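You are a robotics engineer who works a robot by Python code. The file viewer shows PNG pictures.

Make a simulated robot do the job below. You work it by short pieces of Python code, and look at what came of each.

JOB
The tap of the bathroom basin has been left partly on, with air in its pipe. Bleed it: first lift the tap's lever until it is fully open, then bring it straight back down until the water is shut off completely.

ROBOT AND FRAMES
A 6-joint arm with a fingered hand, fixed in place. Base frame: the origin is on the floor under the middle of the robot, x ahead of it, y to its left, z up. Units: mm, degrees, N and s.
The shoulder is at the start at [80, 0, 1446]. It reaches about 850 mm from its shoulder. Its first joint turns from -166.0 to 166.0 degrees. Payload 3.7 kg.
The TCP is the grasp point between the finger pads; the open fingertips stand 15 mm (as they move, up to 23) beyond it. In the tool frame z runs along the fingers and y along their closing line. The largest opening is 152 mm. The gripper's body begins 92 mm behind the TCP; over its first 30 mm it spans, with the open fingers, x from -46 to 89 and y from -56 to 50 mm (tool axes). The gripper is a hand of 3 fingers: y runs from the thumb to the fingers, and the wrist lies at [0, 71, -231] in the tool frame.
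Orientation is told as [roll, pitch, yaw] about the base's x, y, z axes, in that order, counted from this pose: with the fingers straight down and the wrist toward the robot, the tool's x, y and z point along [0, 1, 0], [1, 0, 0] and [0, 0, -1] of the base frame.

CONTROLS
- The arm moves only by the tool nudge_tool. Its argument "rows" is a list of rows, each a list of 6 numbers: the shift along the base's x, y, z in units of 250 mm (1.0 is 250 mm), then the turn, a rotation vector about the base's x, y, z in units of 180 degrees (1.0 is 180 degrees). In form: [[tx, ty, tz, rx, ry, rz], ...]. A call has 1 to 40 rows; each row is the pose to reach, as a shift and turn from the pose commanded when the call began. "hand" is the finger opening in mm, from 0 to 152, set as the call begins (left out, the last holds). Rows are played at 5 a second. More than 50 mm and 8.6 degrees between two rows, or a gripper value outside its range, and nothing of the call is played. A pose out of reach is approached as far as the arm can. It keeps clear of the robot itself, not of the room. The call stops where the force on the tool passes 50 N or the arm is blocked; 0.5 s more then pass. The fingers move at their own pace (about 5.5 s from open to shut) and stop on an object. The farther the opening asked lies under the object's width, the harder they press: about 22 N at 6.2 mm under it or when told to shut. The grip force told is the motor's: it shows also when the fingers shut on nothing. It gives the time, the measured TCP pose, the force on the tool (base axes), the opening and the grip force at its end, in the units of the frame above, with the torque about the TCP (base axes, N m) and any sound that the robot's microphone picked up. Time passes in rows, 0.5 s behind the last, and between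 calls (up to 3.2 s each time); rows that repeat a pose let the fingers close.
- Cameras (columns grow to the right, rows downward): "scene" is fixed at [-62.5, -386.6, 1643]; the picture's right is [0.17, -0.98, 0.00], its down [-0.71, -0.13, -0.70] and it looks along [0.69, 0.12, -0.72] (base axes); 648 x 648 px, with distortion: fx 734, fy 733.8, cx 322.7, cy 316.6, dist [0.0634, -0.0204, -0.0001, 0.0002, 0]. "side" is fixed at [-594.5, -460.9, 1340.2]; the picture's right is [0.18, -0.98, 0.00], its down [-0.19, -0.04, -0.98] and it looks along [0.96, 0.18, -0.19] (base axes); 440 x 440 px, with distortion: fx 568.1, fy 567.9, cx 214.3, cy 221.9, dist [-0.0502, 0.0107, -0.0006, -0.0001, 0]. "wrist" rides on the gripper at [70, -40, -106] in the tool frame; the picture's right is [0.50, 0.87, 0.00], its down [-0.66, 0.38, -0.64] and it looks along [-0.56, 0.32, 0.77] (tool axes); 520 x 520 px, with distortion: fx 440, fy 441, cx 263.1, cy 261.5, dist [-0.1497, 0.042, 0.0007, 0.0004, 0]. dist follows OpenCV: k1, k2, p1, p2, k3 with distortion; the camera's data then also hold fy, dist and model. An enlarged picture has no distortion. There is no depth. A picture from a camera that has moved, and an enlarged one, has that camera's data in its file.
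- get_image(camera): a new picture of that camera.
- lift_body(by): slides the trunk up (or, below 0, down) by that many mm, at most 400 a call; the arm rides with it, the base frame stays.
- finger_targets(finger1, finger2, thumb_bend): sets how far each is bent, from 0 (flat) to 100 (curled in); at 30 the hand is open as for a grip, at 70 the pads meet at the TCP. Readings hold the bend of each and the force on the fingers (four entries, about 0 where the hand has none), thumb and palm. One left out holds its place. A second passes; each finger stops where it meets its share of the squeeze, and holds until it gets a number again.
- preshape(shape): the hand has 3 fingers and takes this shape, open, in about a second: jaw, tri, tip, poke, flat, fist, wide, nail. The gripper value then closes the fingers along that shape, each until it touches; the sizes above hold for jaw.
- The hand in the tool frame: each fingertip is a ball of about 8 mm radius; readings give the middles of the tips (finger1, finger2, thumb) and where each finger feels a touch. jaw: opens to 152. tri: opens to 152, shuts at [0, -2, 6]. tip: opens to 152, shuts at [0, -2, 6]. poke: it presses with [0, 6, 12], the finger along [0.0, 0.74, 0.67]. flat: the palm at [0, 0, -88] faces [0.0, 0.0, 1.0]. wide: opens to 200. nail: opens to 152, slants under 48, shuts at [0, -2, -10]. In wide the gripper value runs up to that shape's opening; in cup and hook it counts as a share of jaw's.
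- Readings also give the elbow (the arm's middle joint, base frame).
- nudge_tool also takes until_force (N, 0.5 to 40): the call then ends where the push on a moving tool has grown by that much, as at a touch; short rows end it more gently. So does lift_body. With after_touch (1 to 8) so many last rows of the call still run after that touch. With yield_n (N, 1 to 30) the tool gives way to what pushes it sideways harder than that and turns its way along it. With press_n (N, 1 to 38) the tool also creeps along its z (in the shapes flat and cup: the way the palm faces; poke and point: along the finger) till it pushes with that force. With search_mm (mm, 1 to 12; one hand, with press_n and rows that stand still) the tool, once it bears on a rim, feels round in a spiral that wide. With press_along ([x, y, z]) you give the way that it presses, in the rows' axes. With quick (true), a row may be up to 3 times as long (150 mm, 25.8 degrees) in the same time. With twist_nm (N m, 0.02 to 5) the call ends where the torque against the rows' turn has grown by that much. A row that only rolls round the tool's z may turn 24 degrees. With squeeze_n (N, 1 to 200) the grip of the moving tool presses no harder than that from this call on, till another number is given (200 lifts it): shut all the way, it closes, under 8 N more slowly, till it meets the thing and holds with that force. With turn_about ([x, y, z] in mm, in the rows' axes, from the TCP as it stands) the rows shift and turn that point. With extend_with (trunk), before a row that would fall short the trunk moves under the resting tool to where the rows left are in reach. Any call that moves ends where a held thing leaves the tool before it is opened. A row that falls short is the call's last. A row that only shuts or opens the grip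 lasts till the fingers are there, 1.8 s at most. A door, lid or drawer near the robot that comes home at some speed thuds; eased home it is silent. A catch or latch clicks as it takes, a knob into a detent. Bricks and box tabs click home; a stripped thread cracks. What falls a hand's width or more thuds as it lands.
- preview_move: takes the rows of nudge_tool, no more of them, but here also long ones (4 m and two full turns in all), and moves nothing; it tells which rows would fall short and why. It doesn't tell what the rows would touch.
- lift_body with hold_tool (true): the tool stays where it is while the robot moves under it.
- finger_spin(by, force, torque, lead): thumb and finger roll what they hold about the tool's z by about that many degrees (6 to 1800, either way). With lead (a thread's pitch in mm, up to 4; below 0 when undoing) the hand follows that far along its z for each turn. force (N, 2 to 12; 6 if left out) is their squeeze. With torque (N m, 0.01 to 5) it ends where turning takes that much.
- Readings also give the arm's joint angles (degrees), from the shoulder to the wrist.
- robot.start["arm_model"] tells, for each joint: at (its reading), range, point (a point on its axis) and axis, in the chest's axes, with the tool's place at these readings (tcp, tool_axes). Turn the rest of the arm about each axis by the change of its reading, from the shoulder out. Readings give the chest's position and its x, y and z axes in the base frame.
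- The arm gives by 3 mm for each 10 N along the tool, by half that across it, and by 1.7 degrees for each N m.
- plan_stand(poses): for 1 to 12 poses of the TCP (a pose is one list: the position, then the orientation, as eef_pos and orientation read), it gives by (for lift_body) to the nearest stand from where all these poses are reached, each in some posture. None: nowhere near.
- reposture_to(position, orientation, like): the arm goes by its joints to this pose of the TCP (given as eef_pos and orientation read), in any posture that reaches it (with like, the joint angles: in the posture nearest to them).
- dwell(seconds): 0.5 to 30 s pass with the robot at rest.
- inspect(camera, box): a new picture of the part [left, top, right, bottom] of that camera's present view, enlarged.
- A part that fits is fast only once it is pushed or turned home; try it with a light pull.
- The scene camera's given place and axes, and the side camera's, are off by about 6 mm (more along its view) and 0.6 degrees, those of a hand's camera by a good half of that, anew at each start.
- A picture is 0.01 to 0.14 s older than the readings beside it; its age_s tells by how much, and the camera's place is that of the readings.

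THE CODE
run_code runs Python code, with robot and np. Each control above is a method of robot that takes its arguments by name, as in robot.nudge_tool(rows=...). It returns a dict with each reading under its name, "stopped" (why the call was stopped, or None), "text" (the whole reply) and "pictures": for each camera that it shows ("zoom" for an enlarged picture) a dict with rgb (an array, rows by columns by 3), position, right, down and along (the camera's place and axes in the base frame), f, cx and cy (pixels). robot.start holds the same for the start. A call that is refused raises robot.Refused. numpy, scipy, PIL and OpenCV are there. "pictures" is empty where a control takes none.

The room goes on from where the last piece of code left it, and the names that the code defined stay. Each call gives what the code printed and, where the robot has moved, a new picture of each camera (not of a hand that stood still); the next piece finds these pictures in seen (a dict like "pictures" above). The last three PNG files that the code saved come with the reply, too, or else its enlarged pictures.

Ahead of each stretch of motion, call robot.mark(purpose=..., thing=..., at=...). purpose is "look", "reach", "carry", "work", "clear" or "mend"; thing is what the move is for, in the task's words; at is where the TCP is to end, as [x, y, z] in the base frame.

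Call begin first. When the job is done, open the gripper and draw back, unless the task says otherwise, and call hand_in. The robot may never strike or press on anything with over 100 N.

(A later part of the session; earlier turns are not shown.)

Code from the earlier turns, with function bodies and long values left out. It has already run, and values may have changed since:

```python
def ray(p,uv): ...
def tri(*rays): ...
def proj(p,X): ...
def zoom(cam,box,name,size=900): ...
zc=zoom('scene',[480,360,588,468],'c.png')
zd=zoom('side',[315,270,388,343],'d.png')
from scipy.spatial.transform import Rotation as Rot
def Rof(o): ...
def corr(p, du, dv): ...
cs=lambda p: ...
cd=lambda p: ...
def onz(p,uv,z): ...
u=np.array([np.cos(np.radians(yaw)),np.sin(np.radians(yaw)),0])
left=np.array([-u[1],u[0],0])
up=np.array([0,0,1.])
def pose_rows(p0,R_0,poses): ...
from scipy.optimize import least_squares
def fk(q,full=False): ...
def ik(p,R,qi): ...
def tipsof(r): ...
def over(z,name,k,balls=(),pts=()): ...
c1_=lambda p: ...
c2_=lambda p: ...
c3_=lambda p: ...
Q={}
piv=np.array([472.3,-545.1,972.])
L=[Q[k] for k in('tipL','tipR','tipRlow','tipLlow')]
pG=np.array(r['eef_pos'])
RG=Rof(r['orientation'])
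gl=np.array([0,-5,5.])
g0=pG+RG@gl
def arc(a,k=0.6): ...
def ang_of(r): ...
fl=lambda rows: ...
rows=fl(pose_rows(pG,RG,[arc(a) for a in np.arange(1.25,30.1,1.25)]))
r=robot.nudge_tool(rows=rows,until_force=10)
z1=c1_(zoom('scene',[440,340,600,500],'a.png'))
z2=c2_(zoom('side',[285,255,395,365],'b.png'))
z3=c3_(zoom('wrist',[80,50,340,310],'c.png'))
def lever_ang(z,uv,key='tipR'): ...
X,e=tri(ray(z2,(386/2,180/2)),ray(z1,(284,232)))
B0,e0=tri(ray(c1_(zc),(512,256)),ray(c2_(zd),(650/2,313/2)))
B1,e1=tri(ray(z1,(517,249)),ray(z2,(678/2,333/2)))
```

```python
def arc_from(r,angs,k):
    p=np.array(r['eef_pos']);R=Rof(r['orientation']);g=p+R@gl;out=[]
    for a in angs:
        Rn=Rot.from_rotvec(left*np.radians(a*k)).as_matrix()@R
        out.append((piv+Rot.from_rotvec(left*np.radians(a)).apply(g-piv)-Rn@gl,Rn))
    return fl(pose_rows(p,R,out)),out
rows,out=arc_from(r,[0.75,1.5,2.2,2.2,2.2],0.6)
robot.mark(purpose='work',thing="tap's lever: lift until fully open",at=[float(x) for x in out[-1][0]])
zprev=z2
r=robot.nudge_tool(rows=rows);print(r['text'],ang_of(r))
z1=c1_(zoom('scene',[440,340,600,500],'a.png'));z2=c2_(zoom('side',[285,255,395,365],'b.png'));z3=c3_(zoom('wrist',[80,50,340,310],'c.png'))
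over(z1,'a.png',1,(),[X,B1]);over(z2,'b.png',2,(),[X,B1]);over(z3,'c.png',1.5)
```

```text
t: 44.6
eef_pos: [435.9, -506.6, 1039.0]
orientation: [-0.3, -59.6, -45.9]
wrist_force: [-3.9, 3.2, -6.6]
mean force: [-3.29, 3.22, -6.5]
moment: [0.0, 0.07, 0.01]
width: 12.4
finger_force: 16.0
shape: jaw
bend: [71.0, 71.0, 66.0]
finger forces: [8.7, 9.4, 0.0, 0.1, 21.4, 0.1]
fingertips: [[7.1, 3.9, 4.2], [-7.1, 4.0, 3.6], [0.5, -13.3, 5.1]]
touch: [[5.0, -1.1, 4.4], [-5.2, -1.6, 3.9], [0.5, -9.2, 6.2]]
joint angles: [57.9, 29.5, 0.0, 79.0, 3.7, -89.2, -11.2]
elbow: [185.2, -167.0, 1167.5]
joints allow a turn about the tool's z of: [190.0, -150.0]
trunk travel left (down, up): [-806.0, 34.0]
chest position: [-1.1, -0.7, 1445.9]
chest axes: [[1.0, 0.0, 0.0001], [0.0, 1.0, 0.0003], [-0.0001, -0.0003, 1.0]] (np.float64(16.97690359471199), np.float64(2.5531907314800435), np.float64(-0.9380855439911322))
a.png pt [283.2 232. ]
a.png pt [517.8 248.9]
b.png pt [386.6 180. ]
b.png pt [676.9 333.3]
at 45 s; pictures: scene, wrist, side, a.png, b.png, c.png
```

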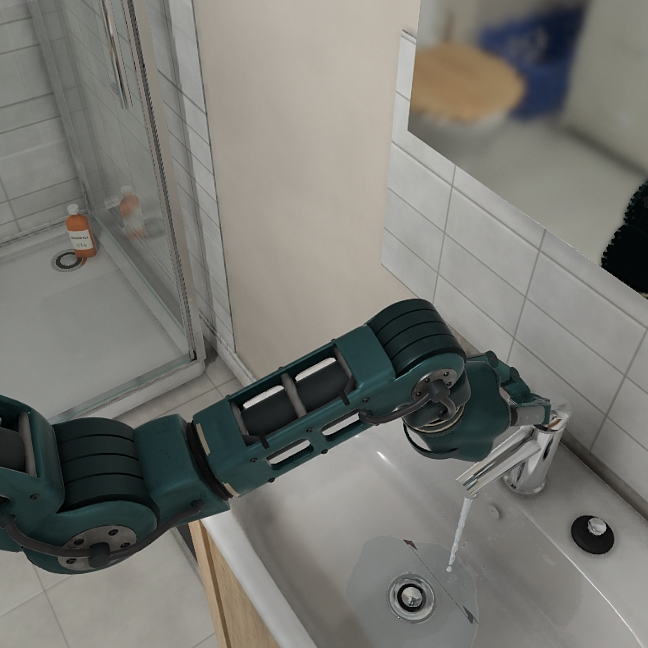

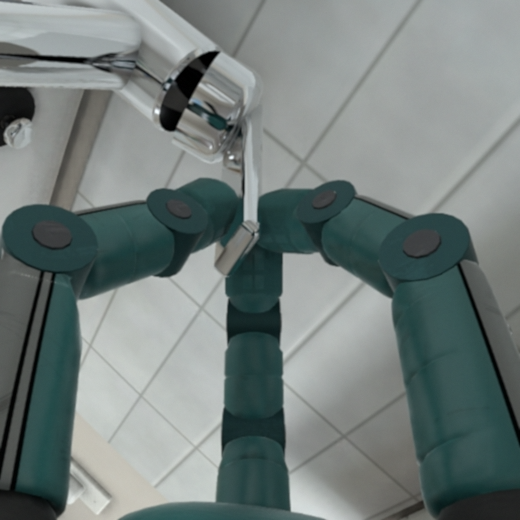

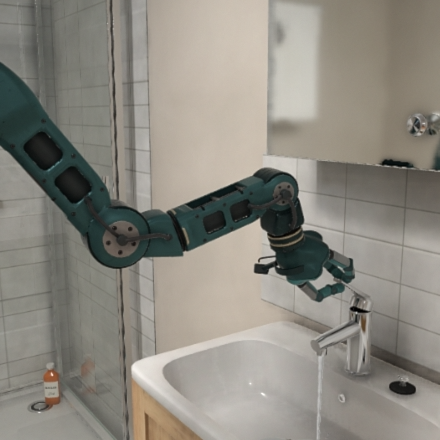

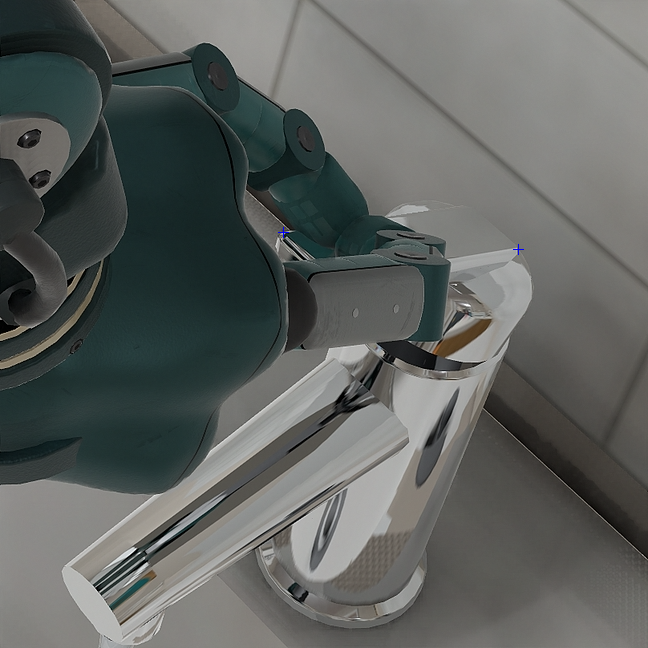

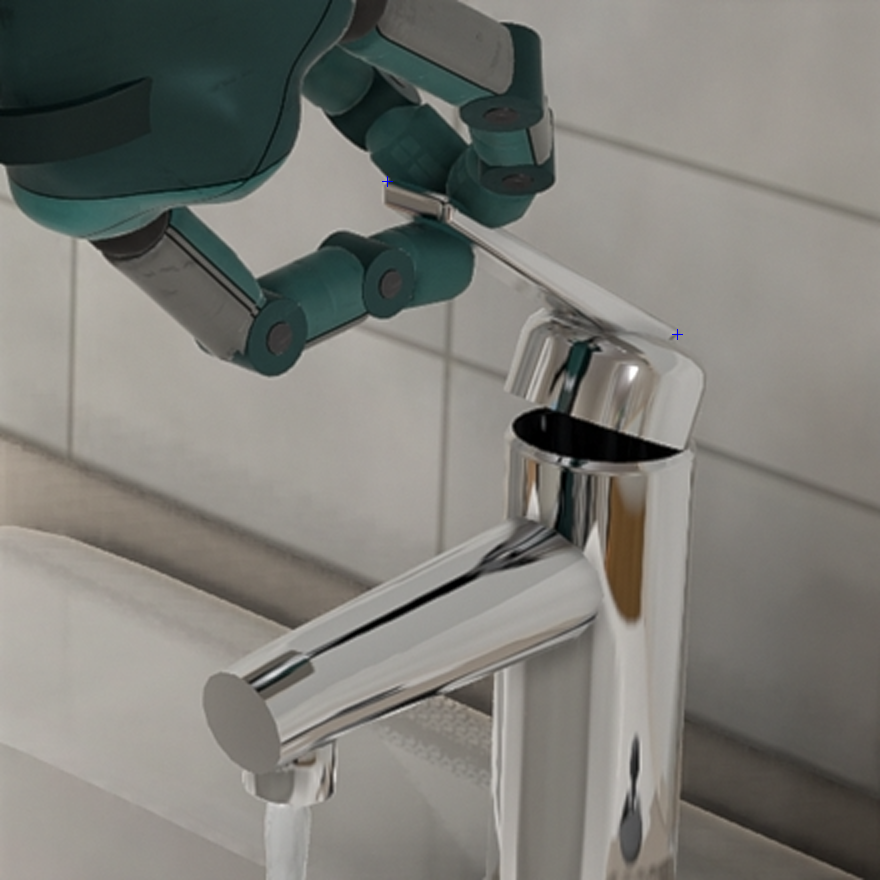

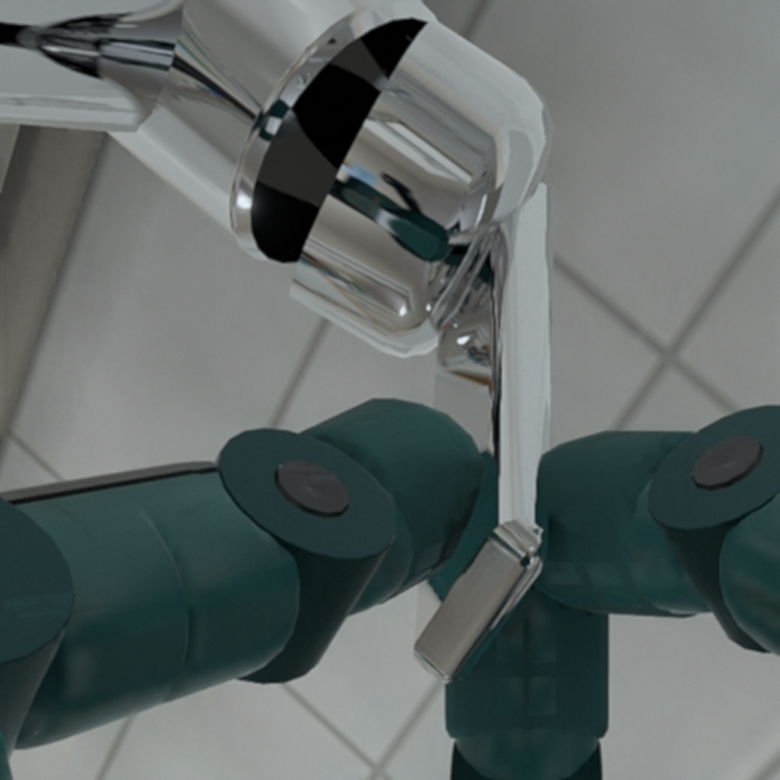

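```python
piv=piv+4*u+6.5*up
angs=list(-np.arange(1.5,18.1,1.5))+list(-np.arange(19,30.1,1.0))
rows,out=arc_from(r,angs,0.72)
robot.mark(purpose='work',thing="tap's lever: down until the water is shut off",at=[float(x) for x in out[16][0]])
r=robot.nudge_tool(rows=rows,until_force=18);print(r['text'],ang_of(r))
z1=c1_(zoom('scene',[440,360,600,520],'a.png'));z2=c2_(zoom('side',[285,265,395,375],'b.png'));z3=c3_(zoom('wrist',[80,50,340,310],'c.png'))
over(z1,'a.png',1,(),L);over(z2,'b.png',2,(),L);over(z3,'c.png',1.5)
```

```text
t: 50.4
eef_pos: [422.8, -491.8, 1008.8]
orientation: [-0.1, -82.2, -46.1]
wrist_force: [-1.2, 0.6, 8.3]
moment: [0.01, -0.01, -0.03]
width: 12.4
finger_force: 16.1
shape: jaw
bend: [71.0, 71.0, 66.0]
finger forces: [15.1, 14.6, 0.1, 0.0, 18.3, 0.0]
fingertips: [[7.1, 3.9, 4.2], [-7.1, 4.0, 3.6], [0.5, -13.3, 5.1]]
touch: [[6.6, -0.8, 5.0], [-6.8, -0.6, 3.8], [0.2, -8.9, 4.8]]
joint angles: [60.3, 15.2, 0.0, 79.0, 11.7, -53.6, -17.6]
elbow: [143.0, -104.6, 1127.2]
joints allow a turn about the tool's z of: [170.0, -140.0]
trunk travel left (down, up): [-806.0, 34.0]
chest position: [-1.9, 1.7, 1445.5]
chest axes: [[1.0, 0.0001, 0.0009], [-0.0001, 1.0, -0.0009], [-0.0009, 0.0009, 1.0]] (np.float64(-8.1090481776195), np.float64(-0.14003785529196477), np.float64(-0.07361221135161894))
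a.png pt [231.9 220.7]
a.png pt [286.  270.6]
a.png pt [282.1 283.8]
a.png pt [228.7 233.5]
b.png pt [342.  193.6]
b.png pt [403.4 212.5]
b.png pt [402.2 234.7]
b.png pt [341.2 214. ]
at 50 s; pictures: scene, wrist, side, a.png, b.png, c.png
```

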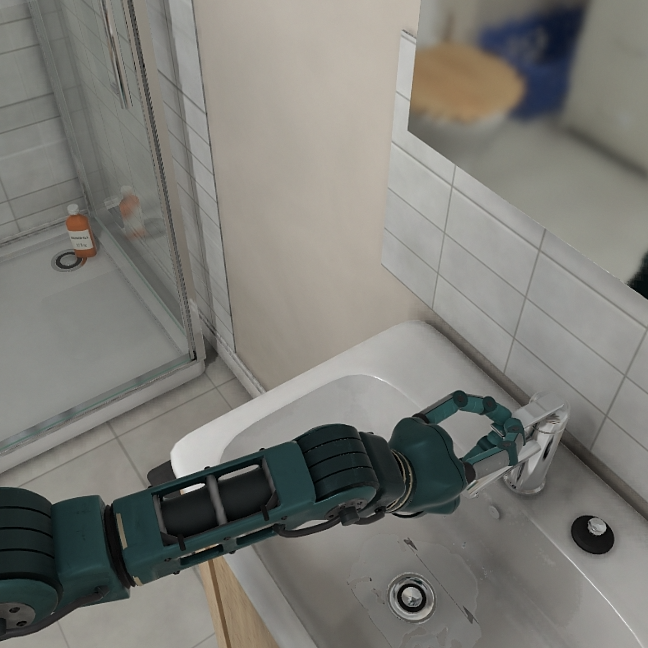

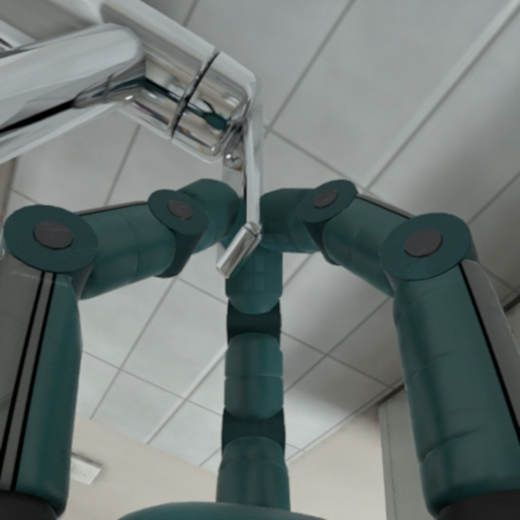

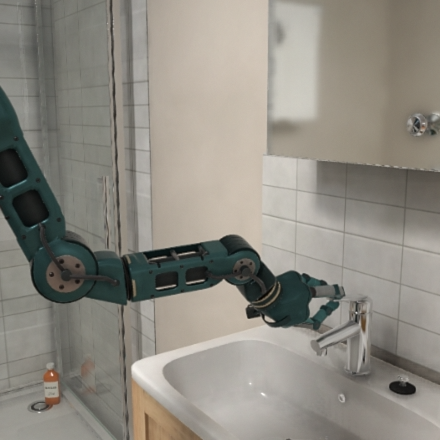

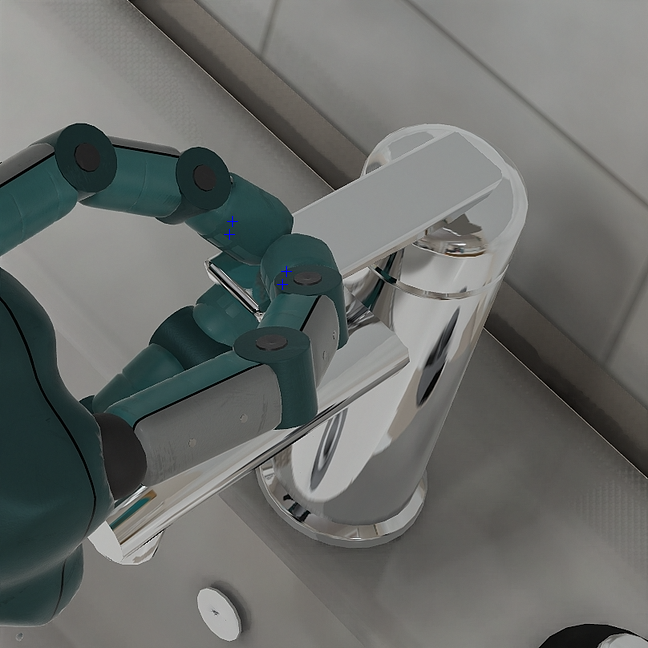

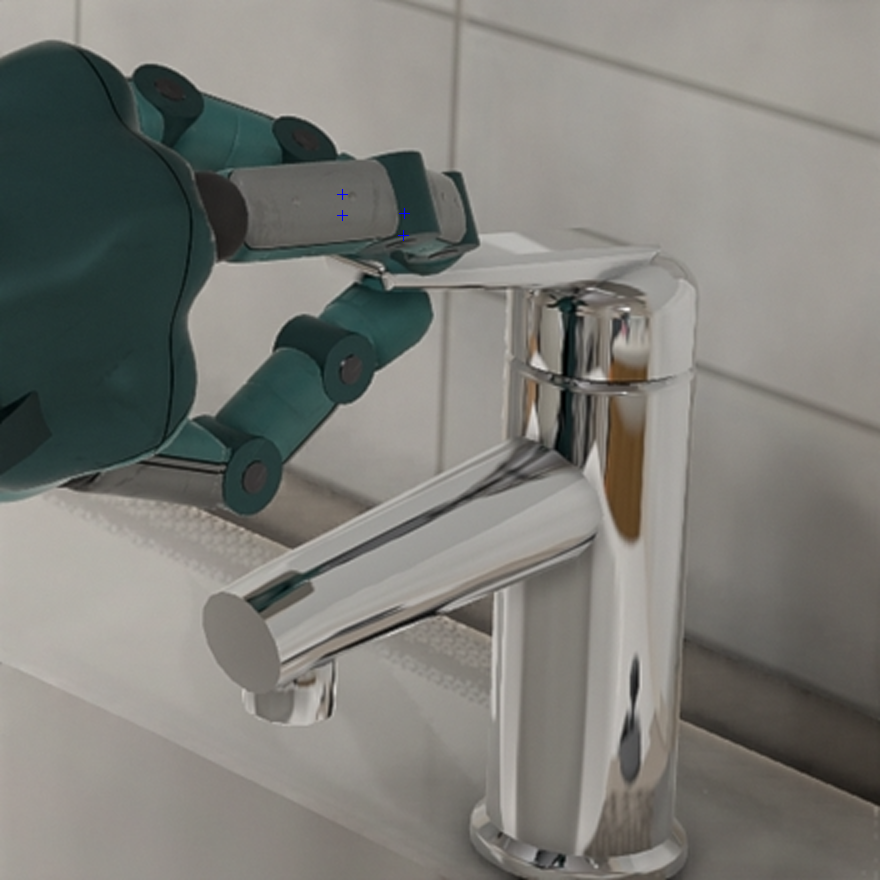

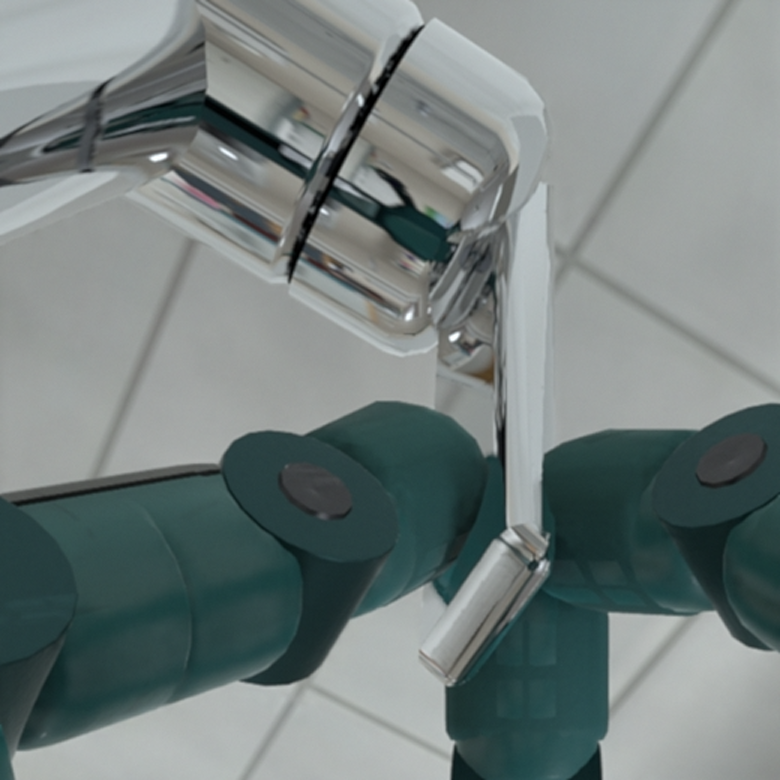

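```python
p=np.array(r['eef_pos']);R=Rof(r['orientation'])
out=[]
for i in range(1,13):
    w=i/12;w=3*w*w-2*w**3;dd=140*w
    out.append((p-R[:,2]*dd+up*(3*min(1,dd/8)+25*max(0,(dd-30)/110)**1.5),R))
rows=fl(pose_rows(p,R,out))
print(ik(*out[-1],r['joint angles']))
robot.mark(purpose='clear',thing="tap's lever",at=[float(x) for x in out[-1][0]])
r=robot.nudge_tool(rows=[[0,0,0,0,0,0]],hand=28);print(r['text'])
if max(r['finger forces'])<1 and r['width']>24:
    r=robot.nudge_tool(rows=rows,hand=90);print(r['text'])
z1=c1_(zoom('scene',[420,370,620,570],'a.png'));z2=c2_(zoom('side',[285,275,415,405],'b.png'))
over(z2,'b.png',2)
```

```text
(array([ 67.6,  -6.8,   0. , 116.3,  15.1, -69.9, -21.5]), np.float64(5.587023028110305e-13))
t: 52.7
eef_pos: [422.2, -493.0, 1007.5]
orientation: [0.2, -82.1, -46.4]
wrist_force: [0.5, 0.6, -0.2]
mean force: [-0.93, 0.39, 2.18]
moment: [-0.01, 0.0, -0.01]
width: 28.7
finger_force: 0.1
shape: jaw
bend: [62.0, 62.0, 63.0]
finger forces: [0.1, 0.1, 0.1, 0.0, 0.0, 0.0]
fingertips: [[20.2, 11.1, 5.8], [-20.1, 12.3, 5.5], [0.1, -22.1, 6.2]]
joint angles: [60.3, 15.1, 0.0, 79.2, 11.8, -53.6, -17.6]
elbow: [141.1, -106.3, 1125.5]
joints allow a turn about the tool's z of: [170.0, -140.0]
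trunk travel left (down, up): [-806.0, 34.0]
chest position: [-0.1, -0.1, 1444.9]
chest axes: [[1.0, 0.0001, 0.0001], [-0.0001, 1.0, 0.0], [-0.0001, 0.0, 1.0]]
t: 55.4
eef_pos: [327.1, -391.5, 1051.7]
orientation: [-0.6, -81.4, -45.6]
wrist_force: [1.6, -0.3, 0.0]
moment: [0.0, -0.01, 0.02]
width: 89.3
finger_force: 0.2
shape: jaw
bend: [46.0, 46.0, 46.0]
finger forces: [0.0, 0.0, 0.1, 0.1, 0.1, 0.0]
fingertips: [[46.5, 27.2, 6.3], [-46.5, 27.2, 6.5], [0.4, -52.8, 6.4]]
joint angles: [67.6, -6.6, 0.0, 115.9, 14.8, -70.5, -21.6]
elbow: [80.7, 2.4, 1100.5]
joints allow a turn about the tool's z of: [190.0, -140.0]
trunk travel left (down, up): [-806.0, 34.0]
chest position: [-0.0, -0.1, 1444.9]
chest axes: [[1.0, 0.0, 0.0], [0.0, 1.0, 0.0], [0.0, 0.0, 1.0]]
at 55 s; pictures: scene, wrist, side, a.png, b.png
```

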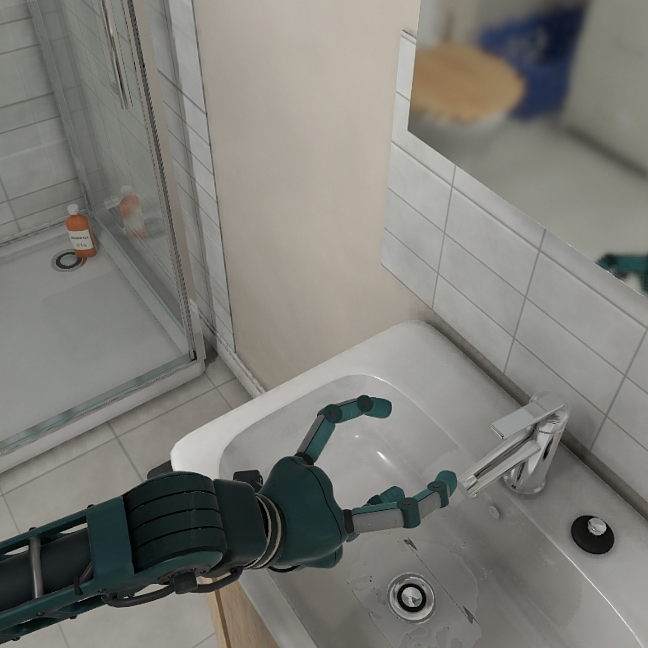

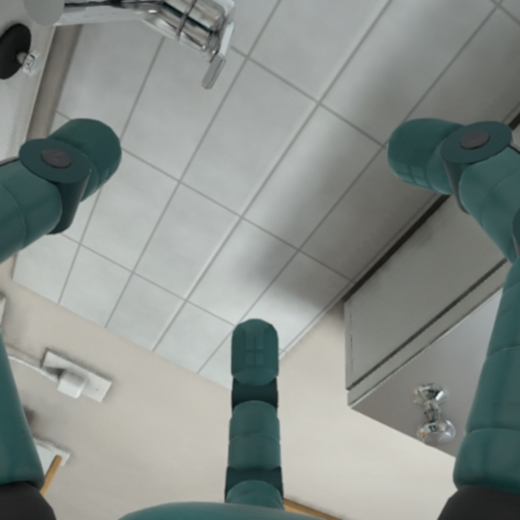

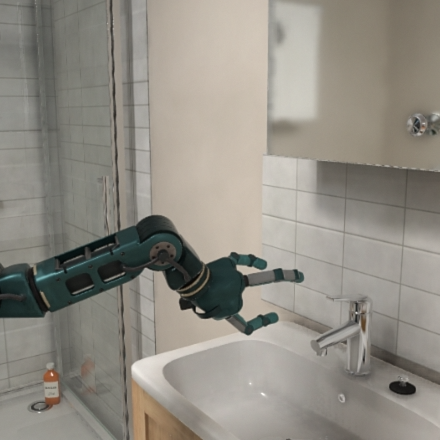

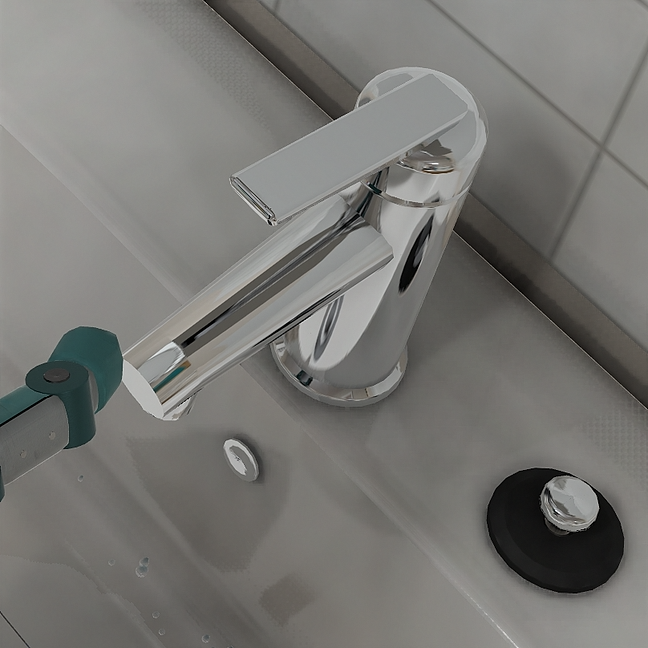

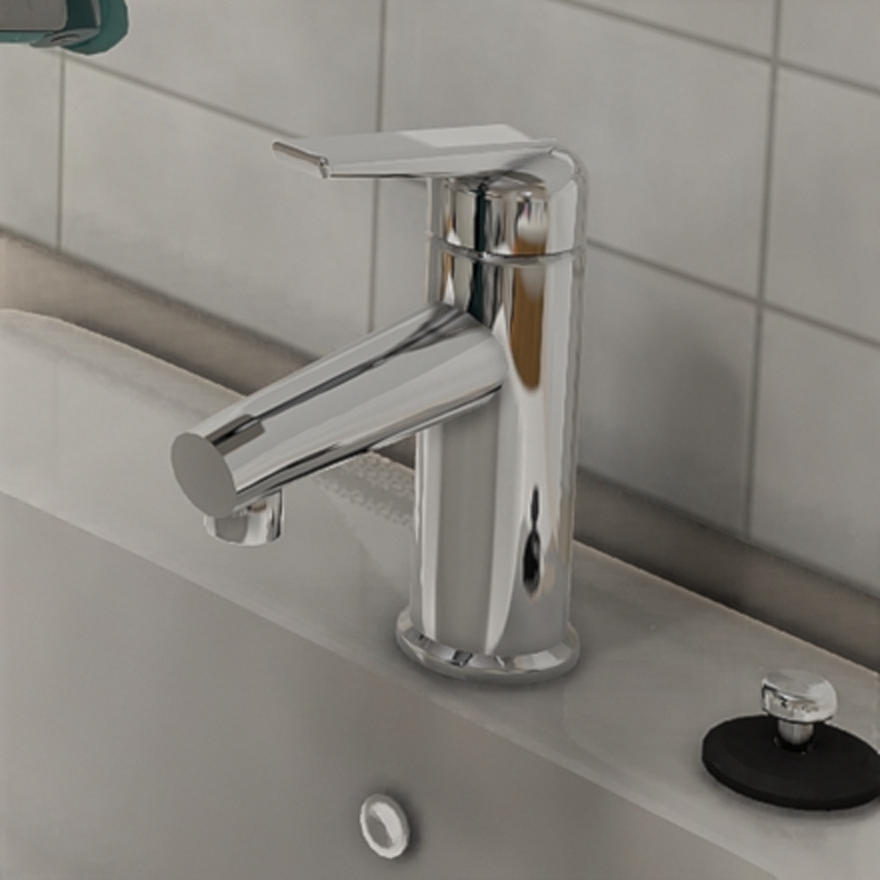

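```python
z1=c1_(zoom('scene',[440,360,600,520],'a.png'));z2=c2_(zoom('side',[285,265,395,375],'b.png'));z4=zoom('side',[270,335,375,440],'c.png')
over(z1,'a.png',1,(),L);over(z2,'b.png',2,(),L)
```

```text
a.png pt [232.9 222.3]
a.png pt [287.1 272.2]
a.png pt [283.1 285.4]
a.png pt [229.7 235.1]
b.png pt [345.1 192.4]
b.png pt [406.5 211.2]
b.png pt [405.3 233.4]
b.png pt [344.3 212.8]
at 55 s; pictures: c.png, a.png, b.png
```

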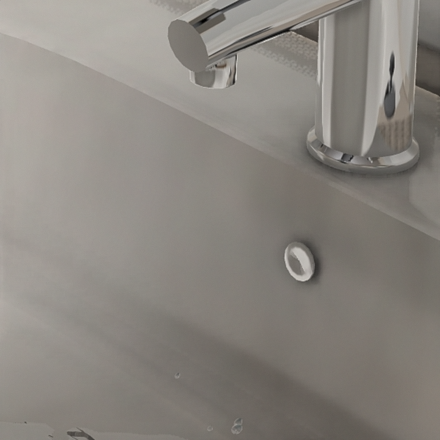

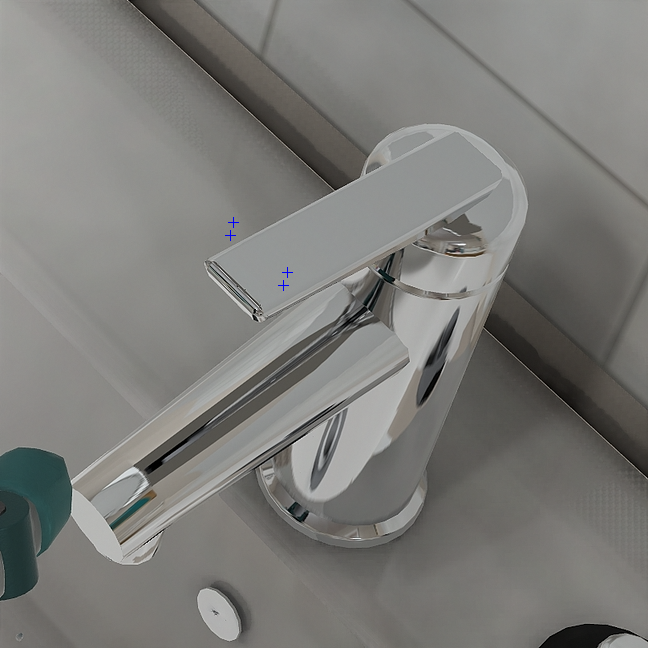

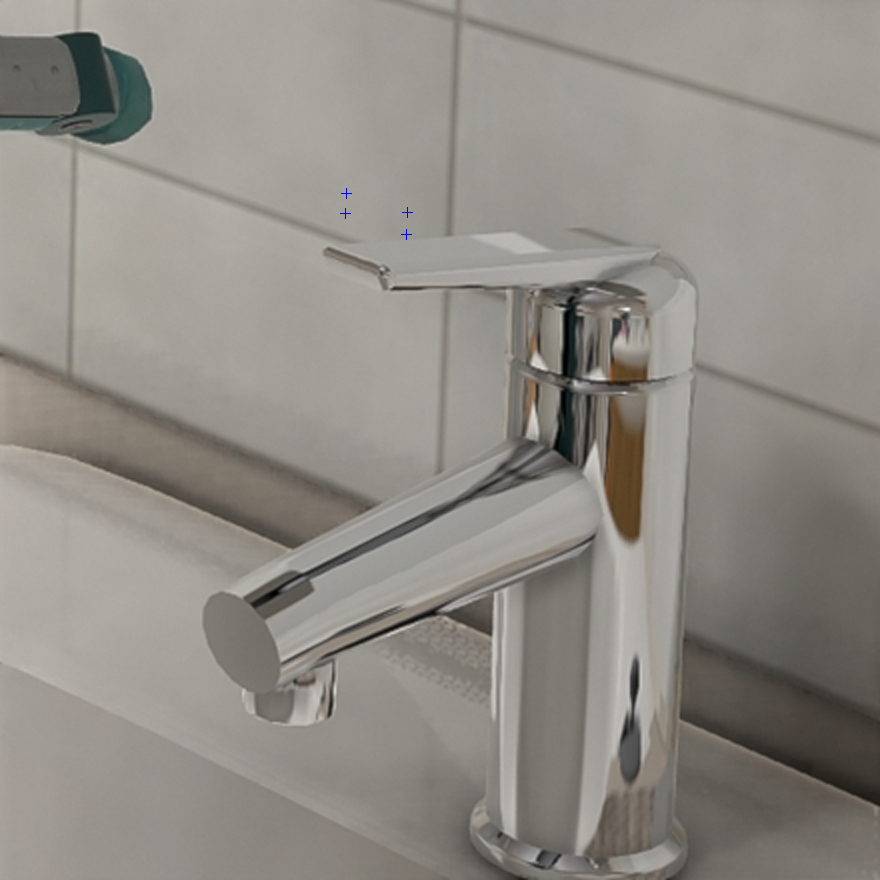

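Request:
hand_in()

```text
Handed in.
```

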